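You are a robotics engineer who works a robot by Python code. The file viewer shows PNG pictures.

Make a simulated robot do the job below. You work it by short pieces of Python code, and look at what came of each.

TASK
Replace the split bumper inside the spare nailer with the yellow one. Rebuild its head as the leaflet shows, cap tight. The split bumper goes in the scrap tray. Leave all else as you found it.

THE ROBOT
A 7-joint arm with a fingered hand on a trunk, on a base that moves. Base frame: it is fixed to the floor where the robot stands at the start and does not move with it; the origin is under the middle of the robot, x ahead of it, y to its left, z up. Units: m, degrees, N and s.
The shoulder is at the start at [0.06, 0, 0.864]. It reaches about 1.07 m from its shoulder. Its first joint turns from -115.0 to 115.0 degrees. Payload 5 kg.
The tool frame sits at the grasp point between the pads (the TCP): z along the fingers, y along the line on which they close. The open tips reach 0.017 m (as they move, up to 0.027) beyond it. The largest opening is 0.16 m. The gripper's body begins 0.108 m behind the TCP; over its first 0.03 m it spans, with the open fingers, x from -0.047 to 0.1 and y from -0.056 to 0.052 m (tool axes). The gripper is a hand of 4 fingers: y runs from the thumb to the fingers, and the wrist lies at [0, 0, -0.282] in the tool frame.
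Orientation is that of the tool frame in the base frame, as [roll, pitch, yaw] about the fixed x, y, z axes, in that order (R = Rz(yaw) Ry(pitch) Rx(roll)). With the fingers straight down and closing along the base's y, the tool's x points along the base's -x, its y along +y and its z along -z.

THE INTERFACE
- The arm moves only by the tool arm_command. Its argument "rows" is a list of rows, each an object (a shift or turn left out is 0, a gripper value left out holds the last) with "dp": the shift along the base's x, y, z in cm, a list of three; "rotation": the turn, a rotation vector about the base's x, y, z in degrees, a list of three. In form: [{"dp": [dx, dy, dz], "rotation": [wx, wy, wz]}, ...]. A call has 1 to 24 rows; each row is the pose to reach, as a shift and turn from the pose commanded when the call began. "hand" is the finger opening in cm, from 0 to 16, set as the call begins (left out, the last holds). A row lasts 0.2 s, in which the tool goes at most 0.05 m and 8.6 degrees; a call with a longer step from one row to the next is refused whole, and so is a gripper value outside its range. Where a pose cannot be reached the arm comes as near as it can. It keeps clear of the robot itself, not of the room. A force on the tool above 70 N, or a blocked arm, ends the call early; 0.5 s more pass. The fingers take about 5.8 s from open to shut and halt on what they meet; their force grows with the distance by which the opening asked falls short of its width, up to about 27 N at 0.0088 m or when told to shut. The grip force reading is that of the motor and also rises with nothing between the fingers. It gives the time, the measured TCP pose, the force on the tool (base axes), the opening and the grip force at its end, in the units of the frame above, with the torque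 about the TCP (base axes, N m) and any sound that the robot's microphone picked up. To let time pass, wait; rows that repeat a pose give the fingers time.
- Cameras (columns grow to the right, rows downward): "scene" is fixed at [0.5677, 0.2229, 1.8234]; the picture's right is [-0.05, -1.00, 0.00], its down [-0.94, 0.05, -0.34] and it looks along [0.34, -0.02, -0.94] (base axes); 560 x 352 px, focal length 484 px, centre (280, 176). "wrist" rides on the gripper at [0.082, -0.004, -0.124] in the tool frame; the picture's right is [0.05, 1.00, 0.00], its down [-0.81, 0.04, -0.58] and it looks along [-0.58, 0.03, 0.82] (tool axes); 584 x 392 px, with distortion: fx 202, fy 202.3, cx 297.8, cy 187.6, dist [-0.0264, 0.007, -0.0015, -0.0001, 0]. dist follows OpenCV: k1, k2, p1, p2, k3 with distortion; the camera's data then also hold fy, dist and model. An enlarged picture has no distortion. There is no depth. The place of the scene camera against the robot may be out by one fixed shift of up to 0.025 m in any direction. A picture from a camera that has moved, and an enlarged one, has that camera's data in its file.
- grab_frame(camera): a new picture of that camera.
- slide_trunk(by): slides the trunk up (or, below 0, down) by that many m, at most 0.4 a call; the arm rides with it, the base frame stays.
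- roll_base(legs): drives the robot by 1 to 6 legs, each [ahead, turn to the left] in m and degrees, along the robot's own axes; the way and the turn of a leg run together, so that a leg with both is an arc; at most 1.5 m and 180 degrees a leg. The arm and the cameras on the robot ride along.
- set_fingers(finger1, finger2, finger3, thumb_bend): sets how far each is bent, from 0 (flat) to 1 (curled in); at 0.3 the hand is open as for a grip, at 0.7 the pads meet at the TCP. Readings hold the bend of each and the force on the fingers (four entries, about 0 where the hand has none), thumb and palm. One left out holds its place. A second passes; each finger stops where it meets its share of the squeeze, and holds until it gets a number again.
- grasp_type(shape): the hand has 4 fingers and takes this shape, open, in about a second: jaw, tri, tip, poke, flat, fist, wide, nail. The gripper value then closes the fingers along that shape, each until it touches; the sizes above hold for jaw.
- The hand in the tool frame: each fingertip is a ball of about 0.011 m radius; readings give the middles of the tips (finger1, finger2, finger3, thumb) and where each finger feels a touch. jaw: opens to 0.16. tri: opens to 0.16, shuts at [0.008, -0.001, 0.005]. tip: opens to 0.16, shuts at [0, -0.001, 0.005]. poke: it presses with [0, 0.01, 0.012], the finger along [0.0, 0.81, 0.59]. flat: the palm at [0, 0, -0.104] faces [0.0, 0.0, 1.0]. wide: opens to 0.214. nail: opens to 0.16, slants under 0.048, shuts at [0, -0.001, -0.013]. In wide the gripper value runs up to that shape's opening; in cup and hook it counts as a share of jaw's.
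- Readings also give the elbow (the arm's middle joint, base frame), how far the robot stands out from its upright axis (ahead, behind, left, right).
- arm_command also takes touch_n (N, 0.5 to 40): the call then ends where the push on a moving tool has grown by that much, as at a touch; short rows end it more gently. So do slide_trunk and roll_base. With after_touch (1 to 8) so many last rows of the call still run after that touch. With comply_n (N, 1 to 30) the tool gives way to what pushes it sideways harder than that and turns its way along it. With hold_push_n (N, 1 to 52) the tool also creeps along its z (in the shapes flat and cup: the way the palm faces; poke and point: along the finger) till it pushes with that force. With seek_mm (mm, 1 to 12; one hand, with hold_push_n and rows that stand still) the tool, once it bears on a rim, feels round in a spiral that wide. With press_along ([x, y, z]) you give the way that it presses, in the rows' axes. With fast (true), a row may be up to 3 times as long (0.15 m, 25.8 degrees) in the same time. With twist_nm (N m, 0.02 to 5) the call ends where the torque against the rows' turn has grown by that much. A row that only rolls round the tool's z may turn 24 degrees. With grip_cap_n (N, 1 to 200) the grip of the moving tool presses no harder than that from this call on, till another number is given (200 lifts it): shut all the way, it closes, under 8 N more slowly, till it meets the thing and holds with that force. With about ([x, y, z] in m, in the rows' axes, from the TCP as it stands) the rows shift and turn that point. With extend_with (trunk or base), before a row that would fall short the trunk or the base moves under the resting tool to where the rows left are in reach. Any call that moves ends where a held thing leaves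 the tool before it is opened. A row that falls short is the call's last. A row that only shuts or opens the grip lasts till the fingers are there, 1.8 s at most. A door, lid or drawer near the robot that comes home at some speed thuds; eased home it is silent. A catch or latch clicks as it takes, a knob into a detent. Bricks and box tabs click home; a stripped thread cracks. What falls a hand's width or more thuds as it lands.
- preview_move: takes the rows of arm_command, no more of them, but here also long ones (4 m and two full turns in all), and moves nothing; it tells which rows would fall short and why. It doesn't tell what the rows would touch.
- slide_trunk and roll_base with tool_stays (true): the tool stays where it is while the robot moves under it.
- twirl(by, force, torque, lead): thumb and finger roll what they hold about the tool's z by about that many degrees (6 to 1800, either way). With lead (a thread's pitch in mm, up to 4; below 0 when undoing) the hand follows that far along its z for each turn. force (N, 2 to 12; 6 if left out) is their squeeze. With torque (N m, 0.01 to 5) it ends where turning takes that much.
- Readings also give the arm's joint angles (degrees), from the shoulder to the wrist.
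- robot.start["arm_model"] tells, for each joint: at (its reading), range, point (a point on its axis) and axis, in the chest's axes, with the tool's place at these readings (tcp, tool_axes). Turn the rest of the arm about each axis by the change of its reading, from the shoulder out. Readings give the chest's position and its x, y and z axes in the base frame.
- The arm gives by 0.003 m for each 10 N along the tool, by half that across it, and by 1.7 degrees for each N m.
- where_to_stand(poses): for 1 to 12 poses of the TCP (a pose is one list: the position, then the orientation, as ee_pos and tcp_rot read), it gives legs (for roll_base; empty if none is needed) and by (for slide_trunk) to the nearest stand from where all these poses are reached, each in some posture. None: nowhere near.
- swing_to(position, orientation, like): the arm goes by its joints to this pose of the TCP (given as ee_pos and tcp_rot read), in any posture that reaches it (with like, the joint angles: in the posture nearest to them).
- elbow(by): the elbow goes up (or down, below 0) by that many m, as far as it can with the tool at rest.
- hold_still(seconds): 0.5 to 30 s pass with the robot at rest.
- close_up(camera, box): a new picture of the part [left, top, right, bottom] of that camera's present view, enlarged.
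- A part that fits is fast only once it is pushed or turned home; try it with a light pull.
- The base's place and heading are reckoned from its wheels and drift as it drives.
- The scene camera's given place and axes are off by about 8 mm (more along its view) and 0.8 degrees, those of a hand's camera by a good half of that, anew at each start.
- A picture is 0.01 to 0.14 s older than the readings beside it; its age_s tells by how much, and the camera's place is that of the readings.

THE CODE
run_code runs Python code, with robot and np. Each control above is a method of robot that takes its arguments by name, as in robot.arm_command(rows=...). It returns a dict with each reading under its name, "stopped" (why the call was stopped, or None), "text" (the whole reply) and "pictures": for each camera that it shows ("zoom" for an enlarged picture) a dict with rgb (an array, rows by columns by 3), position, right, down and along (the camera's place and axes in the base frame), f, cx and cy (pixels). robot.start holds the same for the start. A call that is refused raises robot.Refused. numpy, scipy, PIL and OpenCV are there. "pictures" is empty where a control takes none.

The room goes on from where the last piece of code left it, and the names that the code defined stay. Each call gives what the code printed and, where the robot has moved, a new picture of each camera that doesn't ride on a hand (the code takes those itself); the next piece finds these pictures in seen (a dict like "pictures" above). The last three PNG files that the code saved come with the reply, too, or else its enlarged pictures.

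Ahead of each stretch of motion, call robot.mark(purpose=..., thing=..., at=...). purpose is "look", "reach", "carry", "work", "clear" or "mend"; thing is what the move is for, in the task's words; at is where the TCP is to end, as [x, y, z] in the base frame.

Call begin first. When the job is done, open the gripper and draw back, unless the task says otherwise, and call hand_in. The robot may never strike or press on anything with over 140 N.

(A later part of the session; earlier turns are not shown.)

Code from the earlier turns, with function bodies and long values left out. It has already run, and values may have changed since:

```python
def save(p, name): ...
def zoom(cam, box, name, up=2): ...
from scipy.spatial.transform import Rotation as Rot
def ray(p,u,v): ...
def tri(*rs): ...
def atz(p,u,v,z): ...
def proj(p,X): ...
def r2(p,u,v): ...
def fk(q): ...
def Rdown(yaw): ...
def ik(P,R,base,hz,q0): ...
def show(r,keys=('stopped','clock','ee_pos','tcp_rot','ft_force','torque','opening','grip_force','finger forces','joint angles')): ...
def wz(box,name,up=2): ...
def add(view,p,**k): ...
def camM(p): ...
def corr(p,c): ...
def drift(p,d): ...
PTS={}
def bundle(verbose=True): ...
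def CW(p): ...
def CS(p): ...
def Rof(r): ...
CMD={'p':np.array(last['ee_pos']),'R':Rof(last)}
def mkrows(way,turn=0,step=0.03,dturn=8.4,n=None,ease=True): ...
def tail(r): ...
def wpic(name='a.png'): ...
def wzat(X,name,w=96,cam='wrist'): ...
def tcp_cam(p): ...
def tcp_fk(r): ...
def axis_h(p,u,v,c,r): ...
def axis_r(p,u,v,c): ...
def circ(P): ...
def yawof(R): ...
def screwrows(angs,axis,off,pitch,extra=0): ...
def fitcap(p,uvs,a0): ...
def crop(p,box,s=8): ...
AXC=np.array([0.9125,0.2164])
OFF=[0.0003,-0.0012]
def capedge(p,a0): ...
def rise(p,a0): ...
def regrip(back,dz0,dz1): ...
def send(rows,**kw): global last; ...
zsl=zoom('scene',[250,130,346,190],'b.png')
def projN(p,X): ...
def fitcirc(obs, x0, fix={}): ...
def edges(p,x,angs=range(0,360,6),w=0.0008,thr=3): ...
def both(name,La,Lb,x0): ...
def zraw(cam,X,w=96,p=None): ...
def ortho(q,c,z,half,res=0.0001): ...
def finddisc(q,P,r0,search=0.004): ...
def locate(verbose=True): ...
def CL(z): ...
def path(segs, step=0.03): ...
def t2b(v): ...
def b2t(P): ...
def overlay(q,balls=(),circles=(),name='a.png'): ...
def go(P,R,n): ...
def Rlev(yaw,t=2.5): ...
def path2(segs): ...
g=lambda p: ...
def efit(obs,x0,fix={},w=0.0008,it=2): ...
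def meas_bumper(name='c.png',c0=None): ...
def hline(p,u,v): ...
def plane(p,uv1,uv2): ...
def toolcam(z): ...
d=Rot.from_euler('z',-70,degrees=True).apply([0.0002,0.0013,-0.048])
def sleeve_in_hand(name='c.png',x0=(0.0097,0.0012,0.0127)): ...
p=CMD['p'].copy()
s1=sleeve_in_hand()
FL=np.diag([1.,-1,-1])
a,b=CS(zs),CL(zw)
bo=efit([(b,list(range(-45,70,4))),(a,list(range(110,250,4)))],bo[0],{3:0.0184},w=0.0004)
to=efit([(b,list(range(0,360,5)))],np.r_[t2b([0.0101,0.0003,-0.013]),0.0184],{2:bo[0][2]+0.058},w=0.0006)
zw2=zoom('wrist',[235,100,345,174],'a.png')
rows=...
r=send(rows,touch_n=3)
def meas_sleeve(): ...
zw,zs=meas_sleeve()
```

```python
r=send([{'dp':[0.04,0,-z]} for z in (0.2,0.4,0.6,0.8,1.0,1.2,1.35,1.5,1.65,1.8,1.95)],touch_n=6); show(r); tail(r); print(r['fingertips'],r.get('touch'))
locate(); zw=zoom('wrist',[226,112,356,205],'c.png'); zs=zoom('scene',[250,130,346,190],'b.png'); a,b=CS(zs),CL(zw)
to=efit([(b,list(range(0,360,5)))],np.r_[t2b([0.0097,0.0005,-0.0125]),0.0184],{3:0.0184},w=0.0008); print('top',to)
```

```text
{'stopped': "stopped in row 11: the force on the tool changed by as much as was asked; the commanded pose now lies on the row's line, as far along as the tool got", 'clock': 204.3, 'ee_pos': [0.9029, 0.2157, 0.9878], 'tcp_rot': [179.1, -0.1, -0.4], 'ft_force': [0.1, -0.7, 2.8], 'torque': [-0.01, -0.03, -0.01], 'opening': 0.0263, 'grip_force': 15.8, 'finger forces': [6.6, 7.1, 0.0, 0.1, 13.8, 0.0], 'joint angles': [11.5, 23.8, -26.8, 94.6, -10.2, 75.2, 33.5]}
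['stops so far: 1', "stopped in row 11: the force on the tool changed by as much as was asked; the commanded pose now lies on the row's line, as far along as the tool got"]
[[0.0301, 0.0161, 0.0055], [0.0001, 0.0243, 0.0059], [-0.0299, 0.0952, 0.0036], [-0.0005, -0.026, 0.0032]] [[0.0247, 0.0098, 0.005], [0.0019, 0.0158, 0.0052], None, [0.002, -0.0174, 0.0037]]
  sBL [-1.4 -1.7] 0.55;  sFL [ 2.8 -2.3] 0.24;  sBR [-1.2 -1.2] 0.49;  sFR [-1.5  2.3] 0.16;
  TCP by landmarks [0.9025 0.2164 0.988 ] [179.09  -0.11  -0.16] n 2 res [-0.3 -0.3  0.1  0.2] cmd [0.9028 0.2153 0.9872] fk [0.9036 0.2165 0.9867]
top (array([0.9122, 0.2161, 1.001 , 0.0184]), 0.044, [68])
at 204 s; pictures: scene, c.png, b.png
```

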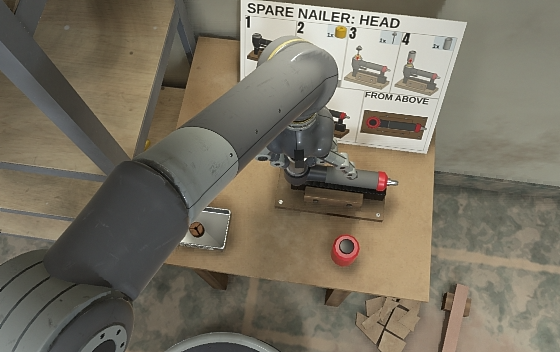

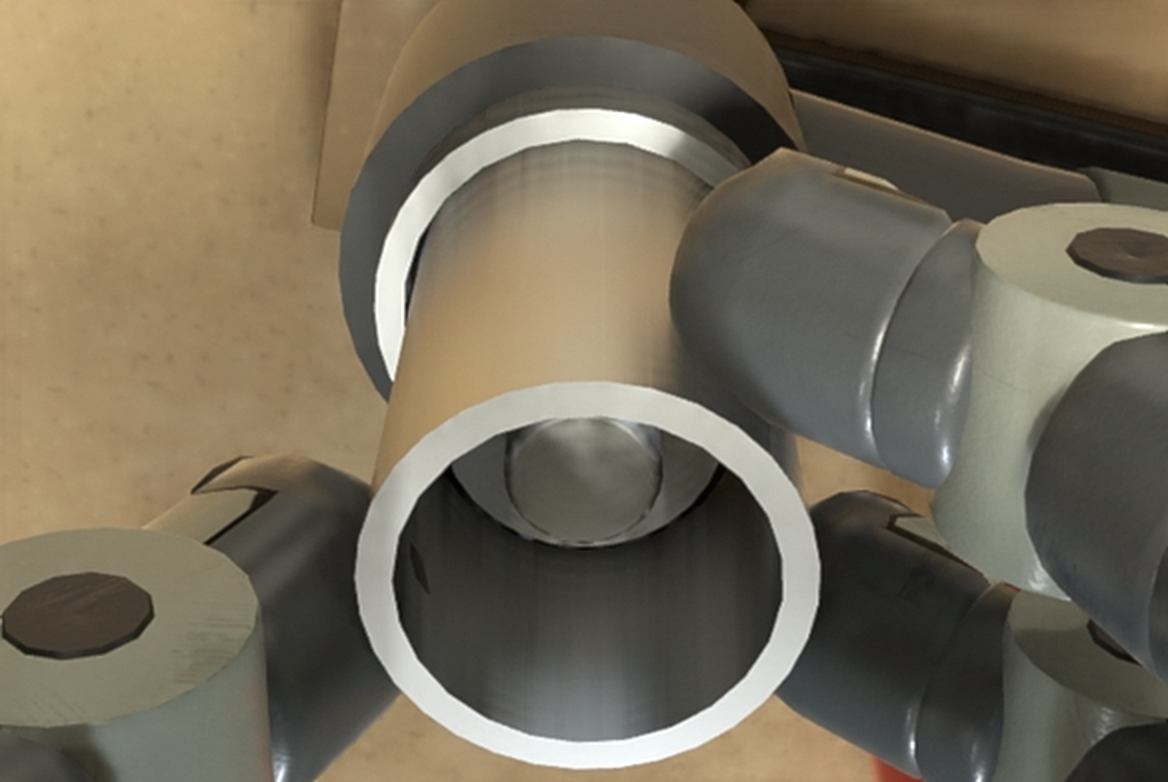

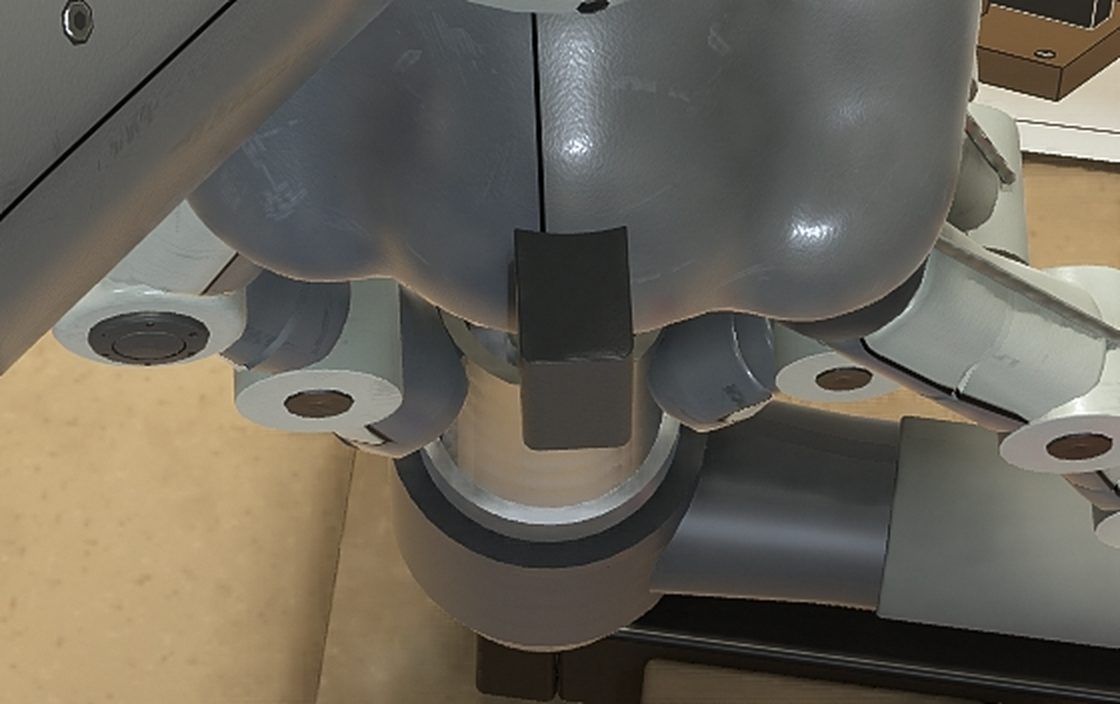

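```python
robot.mark(purpose='clear',thing='sleeve',at=[0.903,0.215,1.04])
try:
    r=robot.grasp_type(shape='jaw'); last=r
except robot.Refused as e:
    print('refused',e); r=send([{'dp':[0,0,0.05]}]*4,hand=6); r=robot.grasp_type(shape='jaw'); last=r
show(r); tail(r)
assert r['opening']>0.1
robot.mark(purpose='reach',thing='cap',at=[0.766,0.127,0.852])
p=CMD['p'].copy()
rows=path2([([[p[0],p[1],1.035]],Rdown(12),0.03),([[0.87,0.195,1.055],[0.80,0.148,1.03],[0.772,0.131,0.98],[0.766,0.127,0.92]],Rdown(124),0.032)])
print(len(rows),robot.preview_move(rows=rows)['text'])
r=send(rows,hand=7.2,grip_cap_n=200); show(r); tail(r); print(r['fingertips'])
W=wpic('a.png'); zw=zoom('wrist',[220,100,365,197],'c.png')
zs=zoom('scene',[250,130,346,190],'b.png')
print('sleeve',efit([(CS(zs),list(range(0,360,6)))],[0.9127,0.2168,1.001,0.0184],{2:1.001}),'before',efit([(CS(zsl),list(range(0,360,6)))],[0.9127,0.2168,1.001,0.0184],{2:1.001}))
```

```text
{'stopped': None, 'clock': 205.2, 'ee_pos': [0.9034, 0.2171, 0.9866], 'tcp_rot': [179.2, 0.0, -0.4], 'ft_force': [-0.5, 0.4, 0.3], 'torque': [-0.01, 0.01, 0.0], 'opening': 0.1601, 'grip_force': 0.0, 'finger forces': [0.0, 0.0, 0.0, 0.0, 0.0, 0.0], 'joint angles': [11.5, 23.9, -26.8, 94.5, -10.2, 75.2, 33.5]}
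['stops so far: 1']
18 every row is in reach
fingertips at the last pose, as now bent (base frame): [[0.822, 0.201, 0.911], [0.837, 0.175, 0.91], [0.859, 0.154, 0.913], [0.694, 0.079, 0.912]]
{'stopped': None, 'clock': 209.4, 'ee_pos': [0.7665, 0.128, 0.9205], 'tcp_rot': [-180.0, 0.2, 123.9], 'ft_force': [-0.7, 0.6, -0.2], 'torque': [-0.02, 0.01, 0.0], 'opening': 0.0714, 'grip_force': 0.1, 'finger forces': [0.0, 0.0, 0.0, 0.1, 0.0, 0.0], 'joint angles': [38.9, 19.1, -12.3, 110.2, -10.8, 59.5, -98.4]}
['stops so far: 1']
[[0.0304, 0.0455, 0.006], [0.0004, 0.0455, 0.0062], [-0.0296, 0.0465, 0.0062], [-0.0002, -0.0493, 0.0039]]
sleeve (array([0.9123, 0.2162, 1.001 , 0.0185]), 0.086, [60]) before (array([0.9126, 0.2169, 1.001 , 0.0184]), 0.063, [57])
at 209 s; pictures: scene, a.png, c.png, b.png
```

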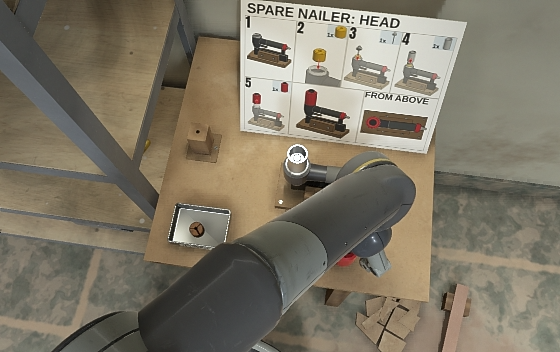

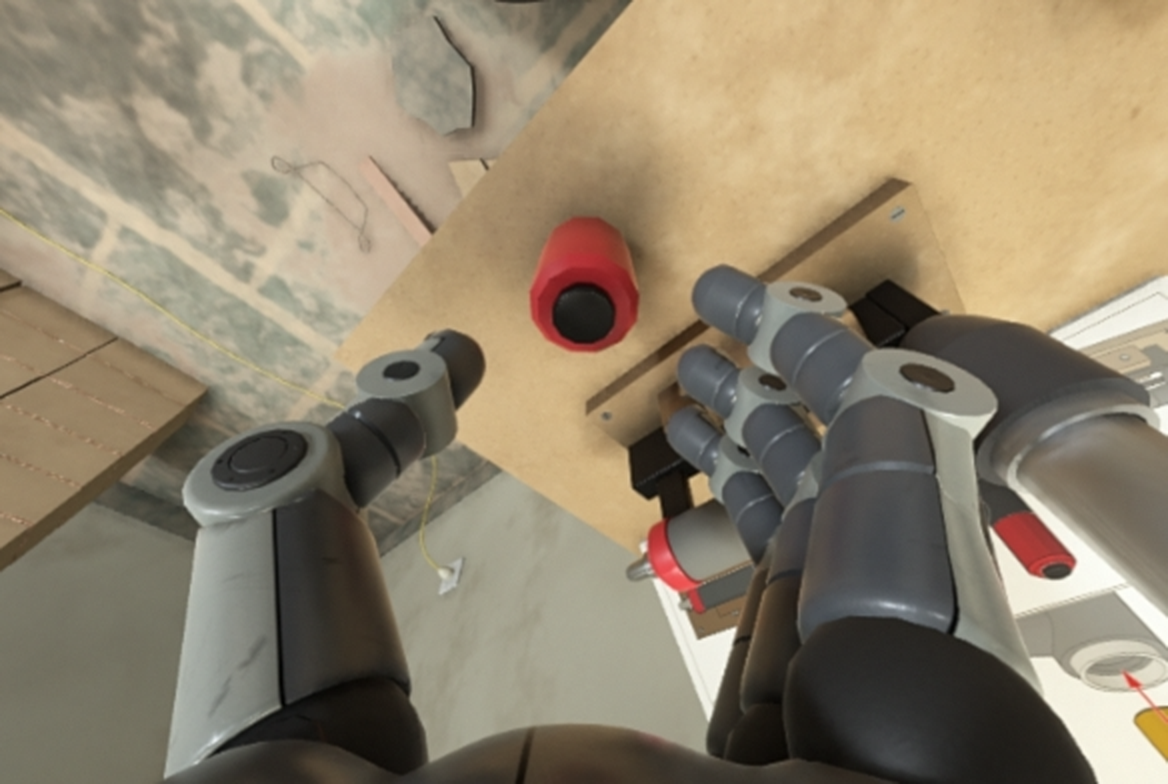

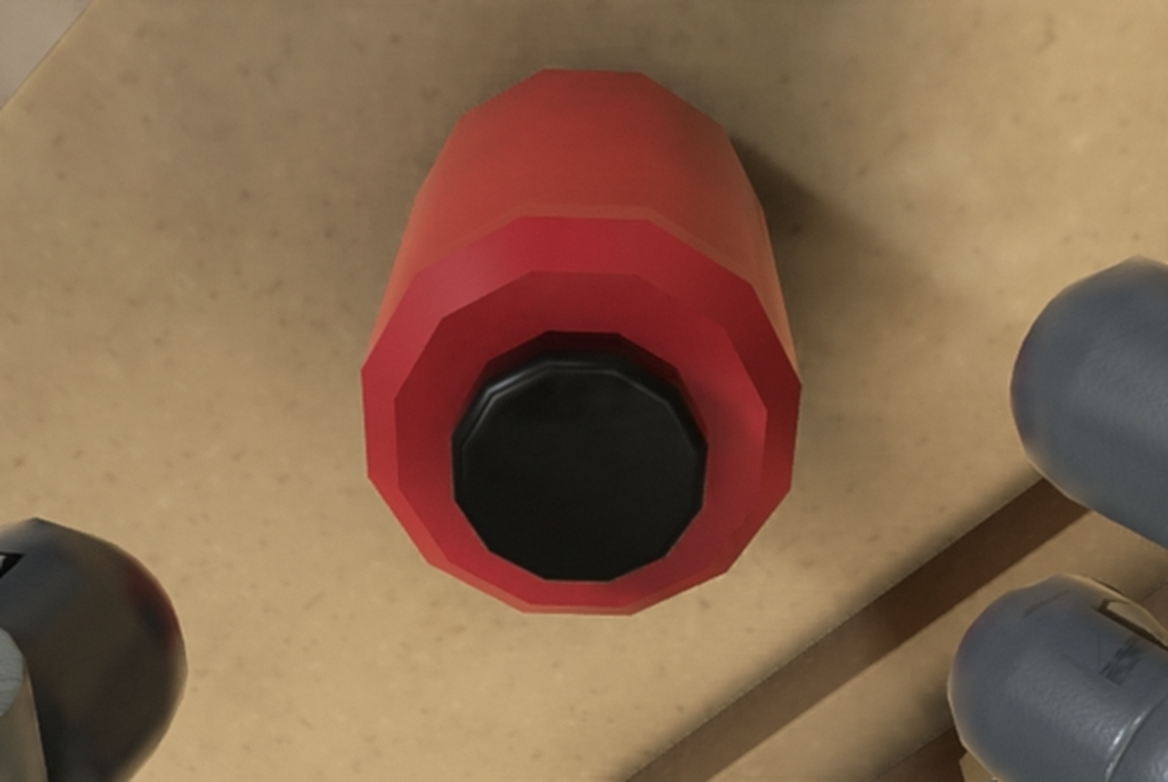

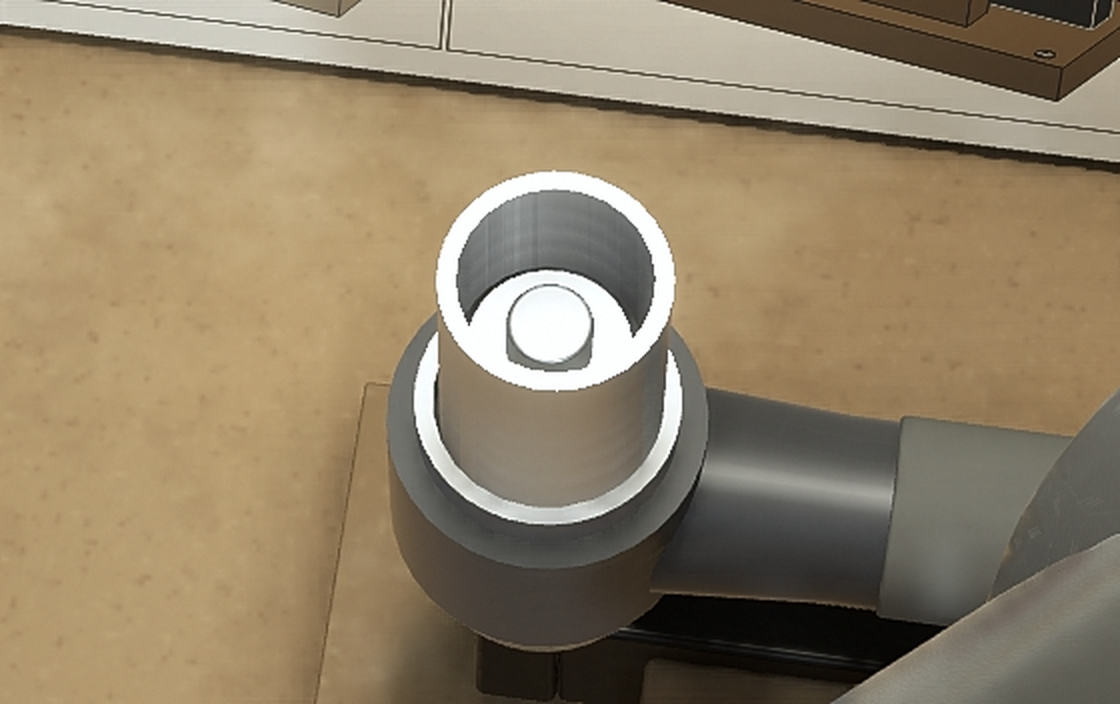

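```python
b=toolcam(zw)
ct=fitcirc([(b,[(524,216),(652,220),(753,285),(802,385),(790,491),(727,573),(631,615),(522,613),(429,563),(368,477),(361,372),(416,274)])],[0,0,-0.05,0.0264],{3:0.0264}); print(ct)
cb=fitcirc([(b,[(545,69),(642,72),(722,123),(462,115),(764,209)])],[0,0,-0.11,0.0264],{2:ct[0][2]-0.0633,3:0.0264}); print(cb)
d=Rot.from_euler('z',124,degrees=True).apply([ct[0][0]+0.0003,ct[0][1]-0.001,ct[0][2]-0.017]); print(d)
r=send(go(CMD['p']+d,CMD['R'],5)); show(r)
r=send([{'dp':[0,0,0]}]*2,hand=0); show(r); print(r['fingertips'],r.get('touch'),r.get('mean force'))
zc_a=zoom('wrist',[215,115,375,230],'a.png')
robot.mark(purpose='carry',thing='cap',at=[0.912,0.217,0.996])
p=CMD['p'].copy()
rows=path2([([[p[0],p[1],0.90]],None,0.022),([[0.772,0.131,0.99],[0.80,0.148,1.05],[0.86,0.185,1.078],[0.912,0.217,1.072]],Rdown(205),0.032),([[0.912,0.217,1.056]],None,0.015)])
print(len(rows),robot.preview_move(rows=rows)['text'])
r=send(rows); show(r); tail(r); print(r['fingertips'],r.get('touch'))
locate(); zw=zoom('wrist',[215,115,375,230],'c.png'); zs=zoom('scene',[250,120,346,180],'b.png')
```

```text
(array([ 0.0008,  0.    , -0.0496,  0.0264]), 0.067)
(array([ 0.0009, -0.0001, -0.1129,  0.0264]), 0.066)
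[ 0.0002  0.0015 -0.0666]
{'stopped': None, 'clock': 210.9, 'ee_pos': [0.7666, 0.1293, 0.8523], 'tcp_rot': [179.9, 0.0, 123.9], 'ft_force': [0.4, 0.4, -0.2], 'torque': [0.01, -0.01, -0.01], 'opening': 0.0714, 'grip_force': 0.1, 'finger forces': [0.0, 0.1, 0.0, 0.0, 0.0, 0.0], 'joint angles': [39.9, 25.2, -11.1, 112.9, -6.0, 49.6, -96.6]}
{'stopped': None, 'clock': 214.4, 'ee_pos': [0.7664, 0.129, 0.8527], 'tcp_rot': [179.9, 0.0, 123.9], 'ft_force': [0.2, -0.9, -0.4], 'torque': [0.0, -0.05, -0.01], 'opening': 0.0345, 'grip_force': 18.7, 'finger forces': [7.2, 5.5, 6.9, 0.1, 19.2, 0.0], 'joint angles': [39.9, 25.2, -11.1, 112.9, -6.0, 49.5, -96.7]}
[[0.0298, 0.0104, 0.0067], [0.0001, 0.0329, 0.0055], [-0.029, 0.016, 0.0057], [-0.0002, -0.036, 0.0045]] [[0.0229, 0.0072, 0.0061], [0.0, 0.0237, 0.0062], [-0.0222, 0.0124, 0.0053], [-0.0004, -0.0271, 0.004]] [0.01, 0.07, 0.03]
17 every row is in reach
fingertips at the last pose, as now bent (base frame): [[0.881, 0.215, 1.049], [0.899, 0.248, 1.049], [0.933, 0.245, 1.049], [0.928, 0.185, 1.051]]
{'stopped': None, 'clock': 218.2, 'ee_pos': [0.9142, 0.2167, 1.0545], 'tcp_rot': [-179.9, 0.1, -155.0], 'ft_force': [-0.2, -0.3, -1.5], 'torque': [0.0, -0.01, -0.01], 'opening': 0.0334, 'grip_force': 27.1, 'finger forces': [8.3, 7.5, 8.3, 0.1, 24.0, 0.0], 'joint angles': [35.3, 20.7, 4.1, 86.2, -26.8, 86.9, -166.1]}
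['stops so far: 1']
[[0.0304, 0.0099, 0.0059], [0.0009, 0.0324, 0.0061], [-0.0305, 0.0151, 0.006], [0.0005, -0.0372, 0.0042]] [[0.0228, 0.0066, 0.0059], [0.0007, 0.0248, 0.0065], [-0.0244, 0.0114, 0.006], [-0.0001, -0.0272, 0.0045]]
  sBL [-4.7 -0.3] 0.21;  sFL [-0.5  1.9] 0.4;  sBR [-4.2  0.5] 0.13;  sSt [4.  3.3] 0.15;
  TCP by landmarks [0.9135 0.219  1.0551] [ 179.94    0.12 -154.77] n 0 res [] cmd [0.912 0.217 1.056] fk [0.9144 0.2179 1.0538]
at 218 s; pictures: scene, a.png, c.png, b.png
```

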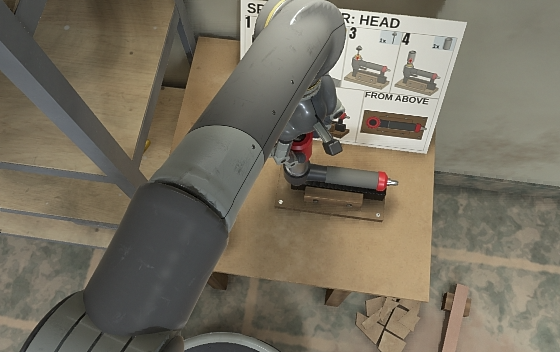

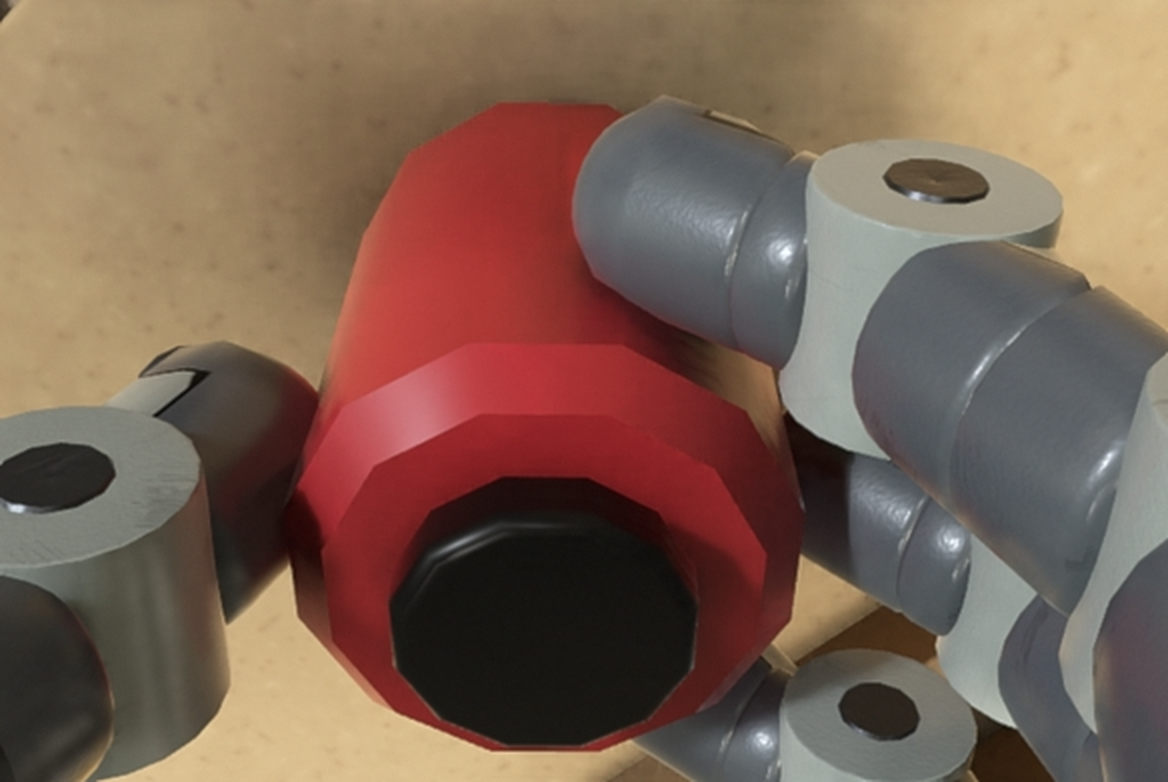

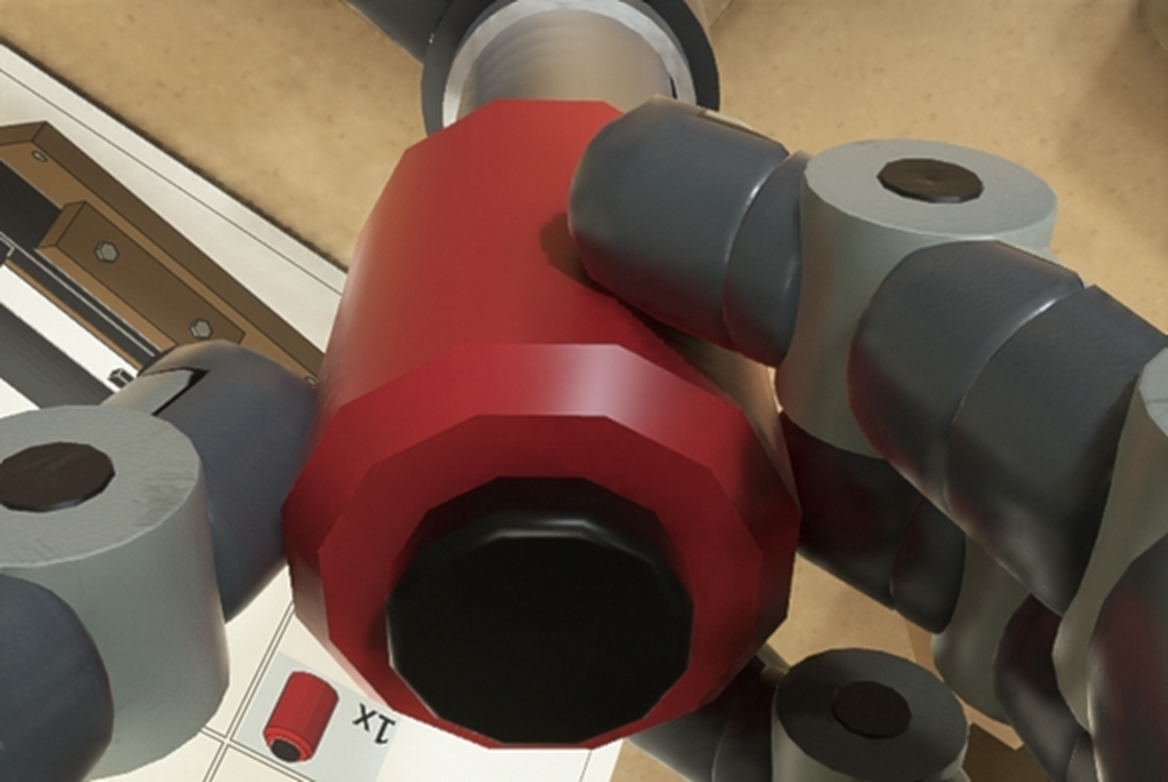

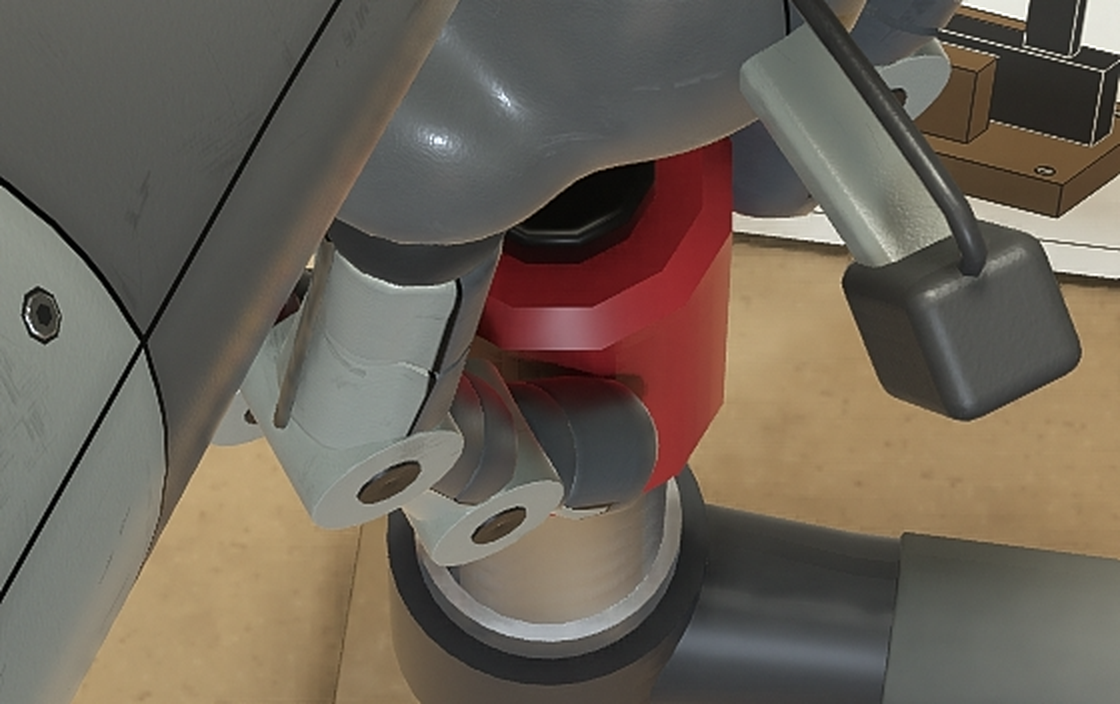

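```python
zw2=zoom('wrist',[240,95,345,165],'a.png'); b=CW(zw); b2=CW(zw2); a=CS(zs)
TOPV=[(463,343),(622,345),(743,408),(801,511),(787,620),(489,748),(592,749),(295,612),(283,505),(341,405)]
BOTV=[(493,99),(606,101),(403,150),(361,233)]
ct=fitcirc([(b,TOPV)],[0.913,0.217,1.07,0.0264],{3:0.0264}); print('top',ct)
cb=fitcirc([(b,BOTV)],[0.913,0.217,1.01,0.0264],{2:ct[0][2]-0.0633,3:0.0264}); print('bottom',cb)
nk=efit([(b2,list(range(125,290,4)))],[0.9127,0.2180,0.951,0.0218],{2:0.951,3:0.0218},w=0.001,it=3); print('neck',nk)
sh=efit([(b2,list(range(125,290,4)))],[0.9127,0.2180,0.9431,0.0263],{2:0.9431,3:0.0263},w=0.001,it=3); print('shoulder',sh)
overlay(b2,[],[nk[0],sh[0],cb[0]],'a.png')
print('scene top',fitcirc([(a,[(603,350),(686,306),(731,228),(731,138)])],ct[0],{2:ct[0][2],3:0.0264}))
print('scene bottom',fitcirc([(a,[(724,401),(682,472),(553,515)])],ct[0],{2:cb[0][2],3:0.0264}))
bt=toolcam(zw); t1=fitcirc([(bt,TOPV)],[0,0,0.017,0.0264],{3:0.0264}); print(t1,fitcirc([(bt,BOTV)],[0,0,0.017,0.0264],{2:t1[0][2]-0.0633,3:0.0264}))
```

```text
top (array([0.9148, 0.2186, 1.072 , 0.0264]), 0.141)
bottom (array([0.915 , 0.2176, 1.0087, 0.0264]), 0.06)
neck (array([0.9126, 0.2185, 0.951 , 0.0218]), 0.051, [40])
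shoulder (array([0.9125, 0.2184, 0.9431, 0.0263]), 0.055, [38])
scene top (array([0.9147, 0.2173, 1.072 , 0.0264]), 0.186)
scene bottom (array([0.9157, 0.2155, 1.0087, 0.0264]), 0.212)
(array([-0.0011,  0.0009,  0.0168,  0.0264]), 0.135) (array([-0.0007,  0.002 , -0.0465,  0.0264]), 0.058)
at 218 s; pictures: a.png
```

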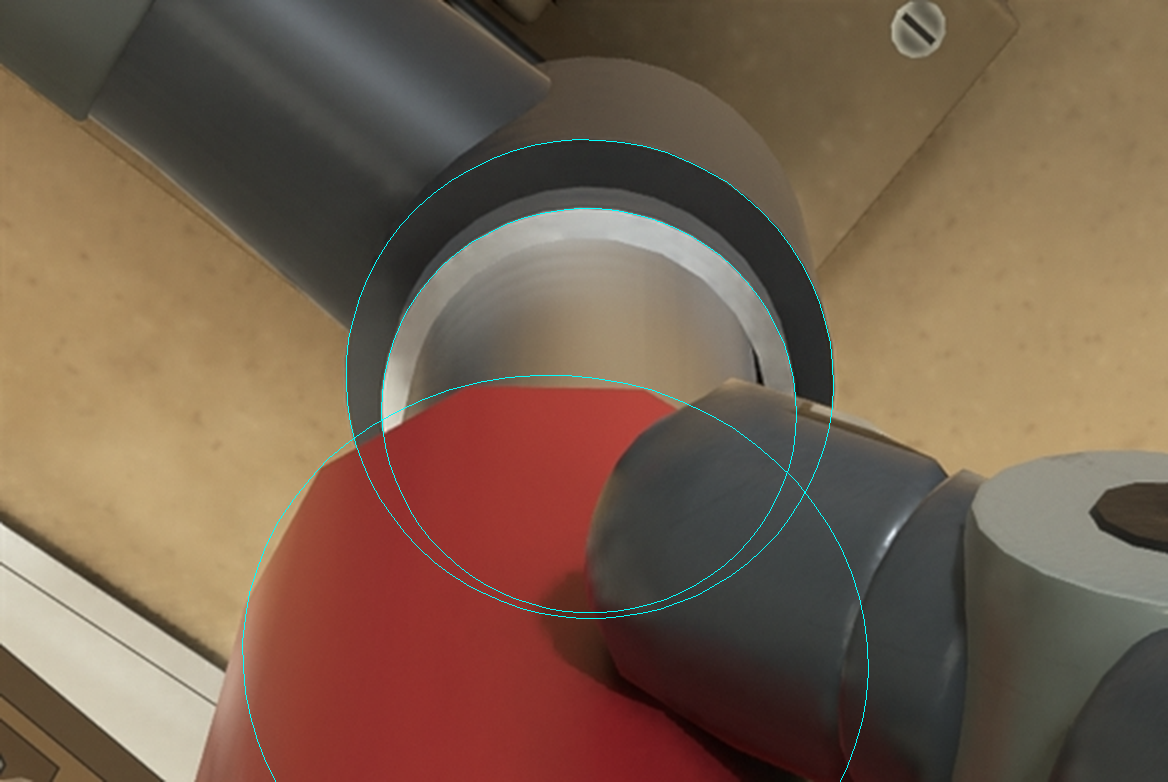

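```python
rows=[{'dp':[-0.15,0,-0.2],'rotation':[0.6,0.2,0]}]+[{'dp':[-0.225,0.0,-z],'rotation':[1.1,0.4,0]} for z in (0.6,1.1,1.6,2.1,2.6,3.1,3.6,4.1,4.6,5.0,5.2)]
r=send(rows,touch_n=4); show(r); tail(r)
def meas_cap():
    zw=zoom('wrist',[215,115,375,230],'c.png'); zw2=zoom('wrist',[240,100,345,170],'a.png'); zs=zoom('scene',[250,130,346,190],'b.png'); b=CW(zw); b2=CW(zw2)
    ct=fitcirc([(b,TOPV)],[0.913,0.217,1.02,0.0264],{3:0.0264}); cb=fitcirc([(b,BOTV)],[0.913,0.217,1.01,0.0264],{2:ct[0][2]-0.0633,3:0.0264})
    P,s=finddisc(CW(zraw('wrist',PTS['sFL'])),PTS['sFL'],0.0039); o=P-PTS['sFL']
    sh=efit([(b2,list(range(160,255,4)))],[0.9127+o[0],0.2168+o[1],0.9431,0.0263],{2:0.9431,3:0.0263},w=0.0008,it=3)
    print('top',ct,'bottom',cb,'shoulder',sh,o,s); print('rel top',(ct[0]-sh[0])[:3],'rel bottom',(cb[0]-sh[0])[:3]); overlay(b2,[],[sh[0],cb[0]],'a.png'); overlay(b,[],[ct[0],cb[0]],'c.png'); return zw,zs
zw,zs=meas_cap()
```

```text
{'stopped': None, 'clock': 220.9, 'ee_pos': [0.9115, 0.2172, 1.0038], 'tcp_rot': [178.6, 0.3, -155.0], 'ft_force': [-0.6, -0.4, -0.5], 'torque': [0.0, 0.05, 0.0], 'opening': 0.0333, 'grip_force': 27.0, 'finger forces': [8.1, 7.4, 8.9, 0.0, 24.3, 0.0], 'joint angles': [36.1, 23.0, 4.3, 90.6, -23.4, 79.6, -164.1]}
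['stops so far: 1']
top (array([0.9128, 0.2162, 1.0204, 0.0264]), 0.127) bottom (array([0.9124, 0.2164, 0.9571, 0.0264]), 0.101) shoulder (array([0.9133, 0.2161, 0.9431, 0.0263]), 0.051, [19]) [ 0.0001 -0.0004  0.    ] 0.39164844155311584
rel top [-0.0005  0.0001  0.0773] rel bottom [-0.0008  0.0003  0.014 ]
at 221 s; pictures: scene, b.png, a.png, c.png
```

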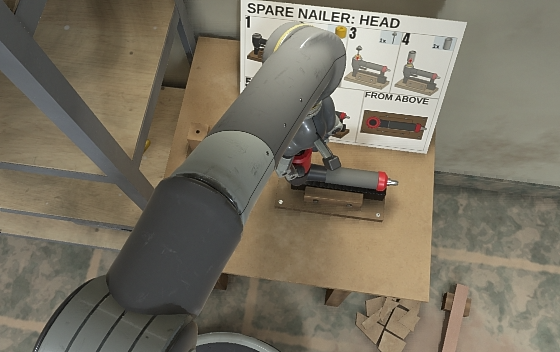

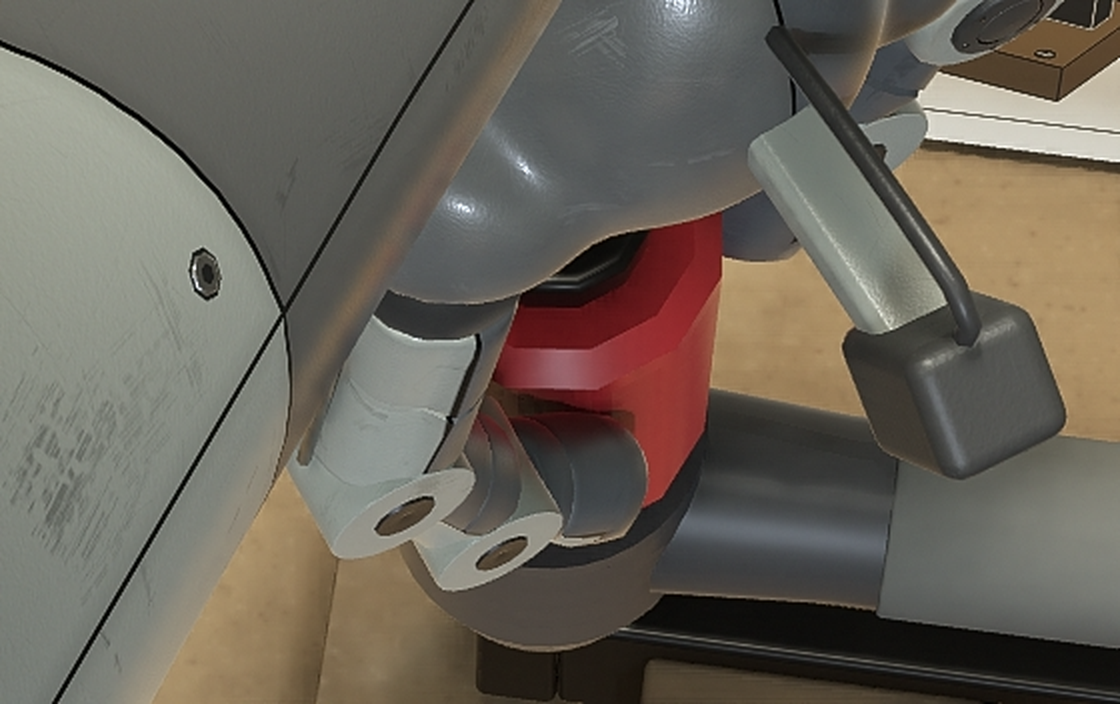

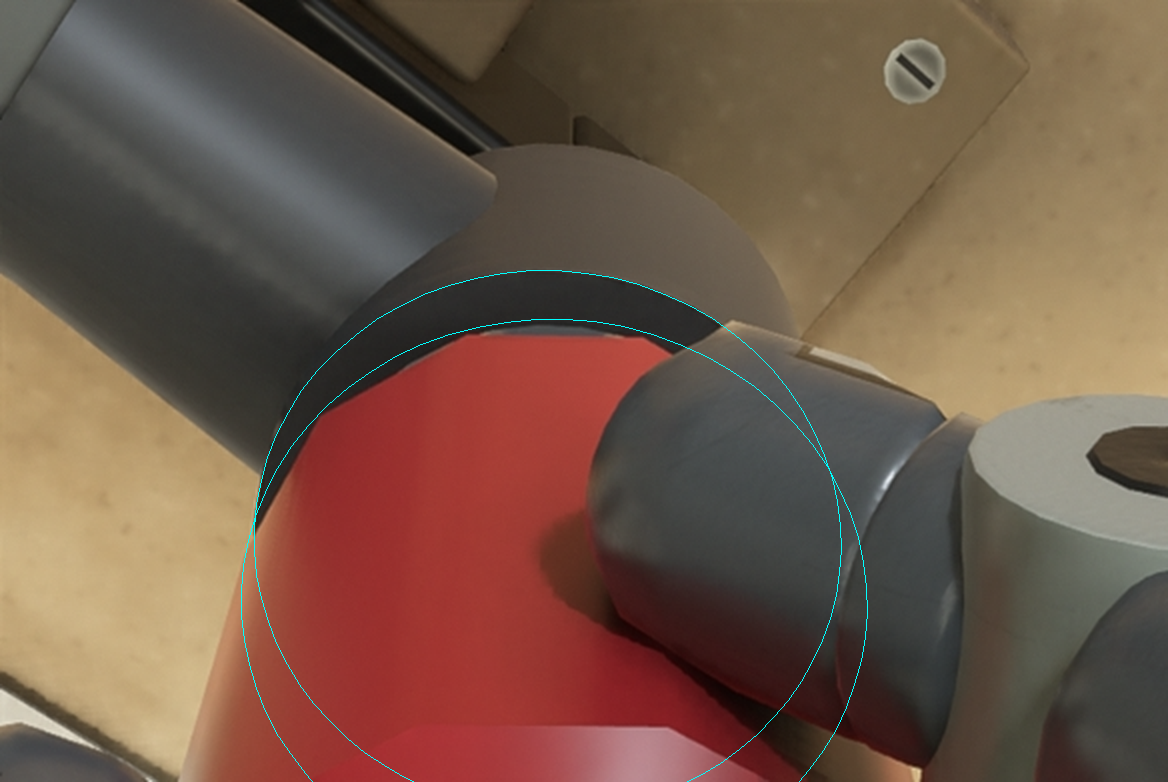

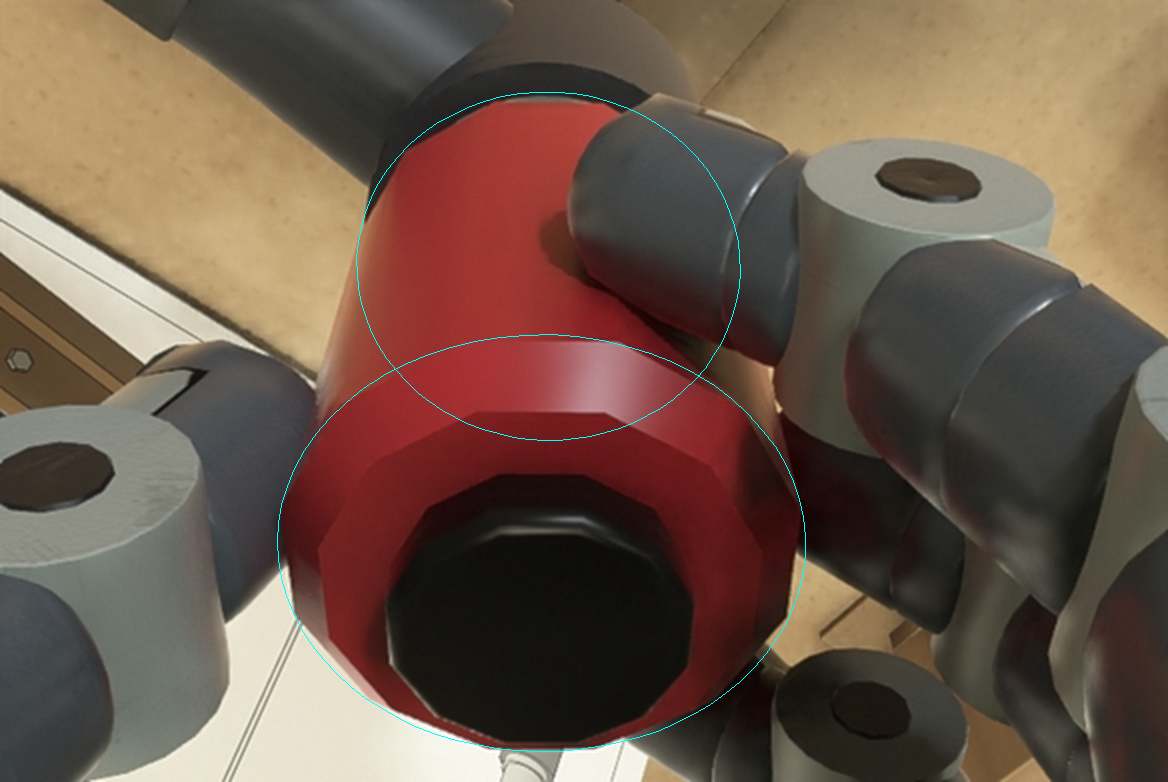

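```python
print(CMD); print(last['text'])
print(AXC, OFF)
zs=zoom('scene',[250,130,346,190],'b.png')
w=wpic('a.png')
```

```text
{'p': array([0.9098, 0.217 , 1.004 ]), 'R': array([[-0.9063, -0.4225, -0.007 ],
       [-0.4226,  0.9061,  0.0192],
       [-0.0018,  0.0203, -0.9998]])}
clock: 220.9
ee_pos: [0.9115, 0.2172, 1.0038]
tcp_rot: [178.6, 0.3, -155.0]
ft_force: [-0.6, -0.4, -0.5]
torque: [0.0, 0.05, 0.0]
opening: 0.0333
grip_force: 27.0
shape: jaw
bend: [0.7, 0.59, 0.68, 0.58]
finger forces: [8.1, 7.4, 8.9, 0.0, 24.3, 0.0]
fingertips: [[0.0297, 0.0105, 0.0079], [0.0009, 0.0324, 0.0061], [-0.0305, 0.0151, 0.006], [0.0005, -0.0372, 0.0042]]
touch: [[0.0227, 0.0072, 0.0075], [-0.0005, 0.0237, 0.0056], [-0.0236, 0.0107, 0.0058], [-0.0008, -0.0272, 0.0045]]
joint angles: [36.1, 23.0, 4.3, 90.6, -23.4, 79.6, -164.1]
elbow: [0.573, 0.3763, 1.406]
joints allow a turn about the tool's z of: [360.0, -10.0]
trunk travel left (down, up): [-0.673, 0.317]
robot x, y, heading: [0.3516, 0.4635, 5.3]
stands out: [0.601, 0.302, 0.345, 0.387]
chest position: [0.3536, 0.4655, 1.0637]
chest axes: [[0.9957, 0.0928, -0.0003], [-0.0928, 0.9957, 0.0002], [0.0003, -0.0001, 1.0]]
stops so far: 1
[0.9125 0.2164] [0.0003, -0.0012]
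at 221 s; pictures: b.png, a.png
```

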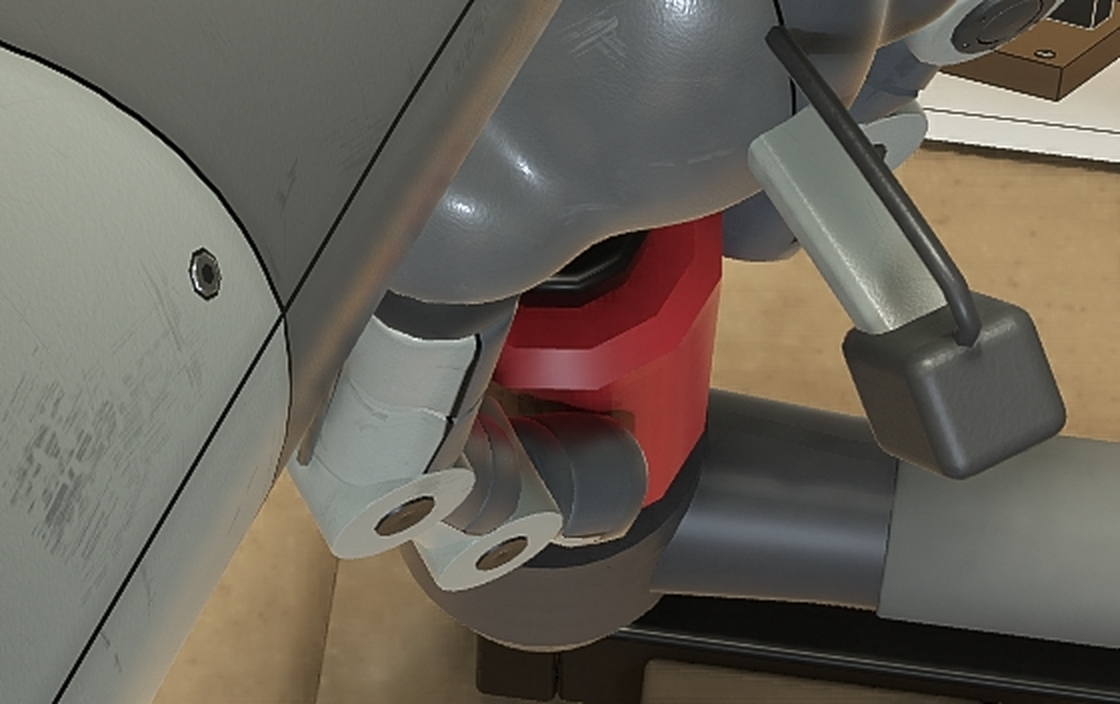

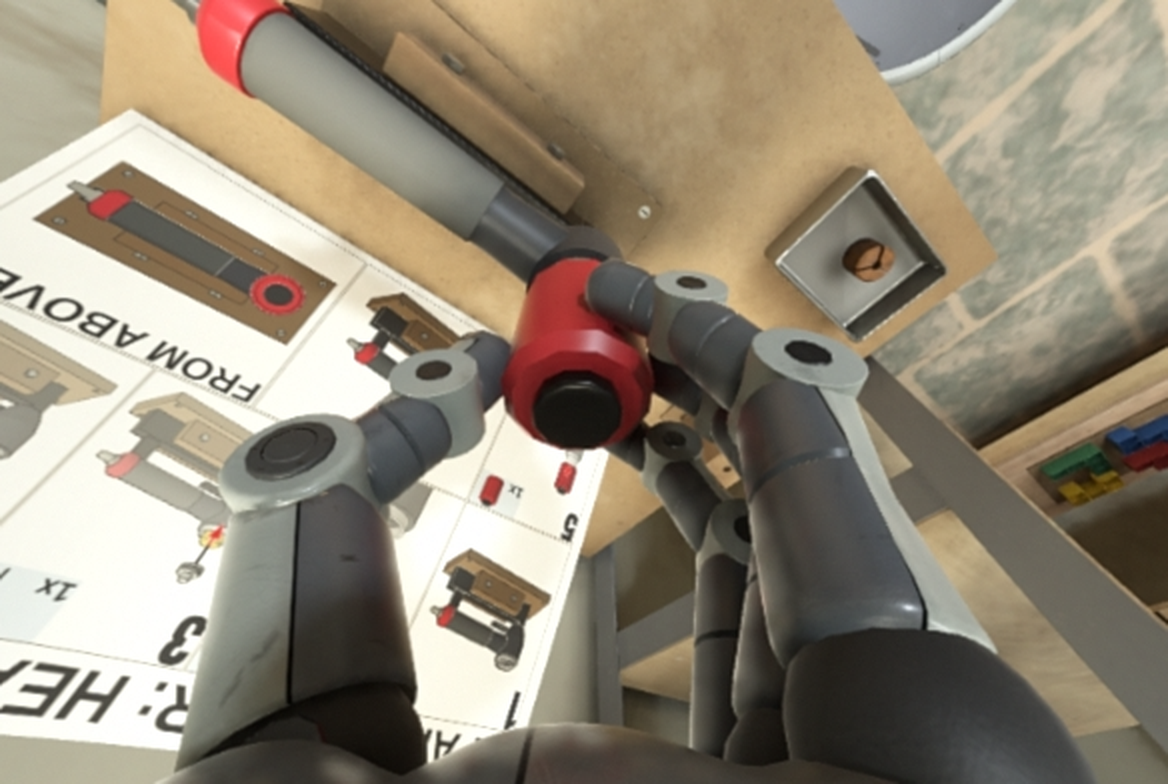

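```python
robot.mark(purpose='carry',thing='cap onto the spare nailer head',at=[0.9118,0.217,0.996])
zz=[-0.1,-0.25,-0.4,-0.5,-0.6,-0.68,-0.76,-0.82,-0.88,-0.94,-1.0,-1.06,-1.12]
rows=[{'dp':[0.04,-0.02,z]} for z in zz]
r=send(rows,touch_n=5); show(r); tail(r); print(CMD['p'],r['fingertips'])
zw,zs=meas_cap()
```

```text
{'stopped': "stopped in row 9: the force on the tool changed by as much as was asked; the commanded pose now lies on the row's line, as far along as the tool got", 'clock': 223.2, 'ee_pos': [0.9113, 0.2172, 0.9948], 'tcp_rot': [178.8, 0.2, -155.0], 'ft_force': [0.5, 0.1, -3.2], 'torque': [-0.02, 0.0, -0.02], 'opening': 0.0333, 'grip_force': 26.3, 'finger forces': [9.0, 7.7, 10.2, 0.0, 24.5, 0.0], 'joint angles': [36.1, 23.3, 4.3, 91.2, -23.0, 78.3, -163.5]}
['stops so far: 1', "stopped in row 9: the force on the tool changed by as much as was asked; the commanded pose now lies on the row's line, as far along as the tool got"]
[0.9102 0.2168 0.9949] [[0.0297, 0.0105, 0.0079], [0.0009, 0.0324, 0.0061], [-0.0305, 0.0151, 0.006], [0.0005, -0.0372, 0.0042]]
top (array([0.913 , 0.2165, 1.0126, 0.0264]), 0.126) bottom (array([0.9127, 0.2166, 0.9493, 0.0264]), 0.096) shoulder (array([0.9131, 0.2165, 0.9431, 0.0263]), 0.037, [19]) [ 0.0002 -0.0001  0.    ] 0.35932230949401855
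rel top [-0.0002 -0.0001  0.0695] rel bottom [-0.0004  0.      0.0062]
at 223 s; pictures: scene, b.png, a.png, c.png
```

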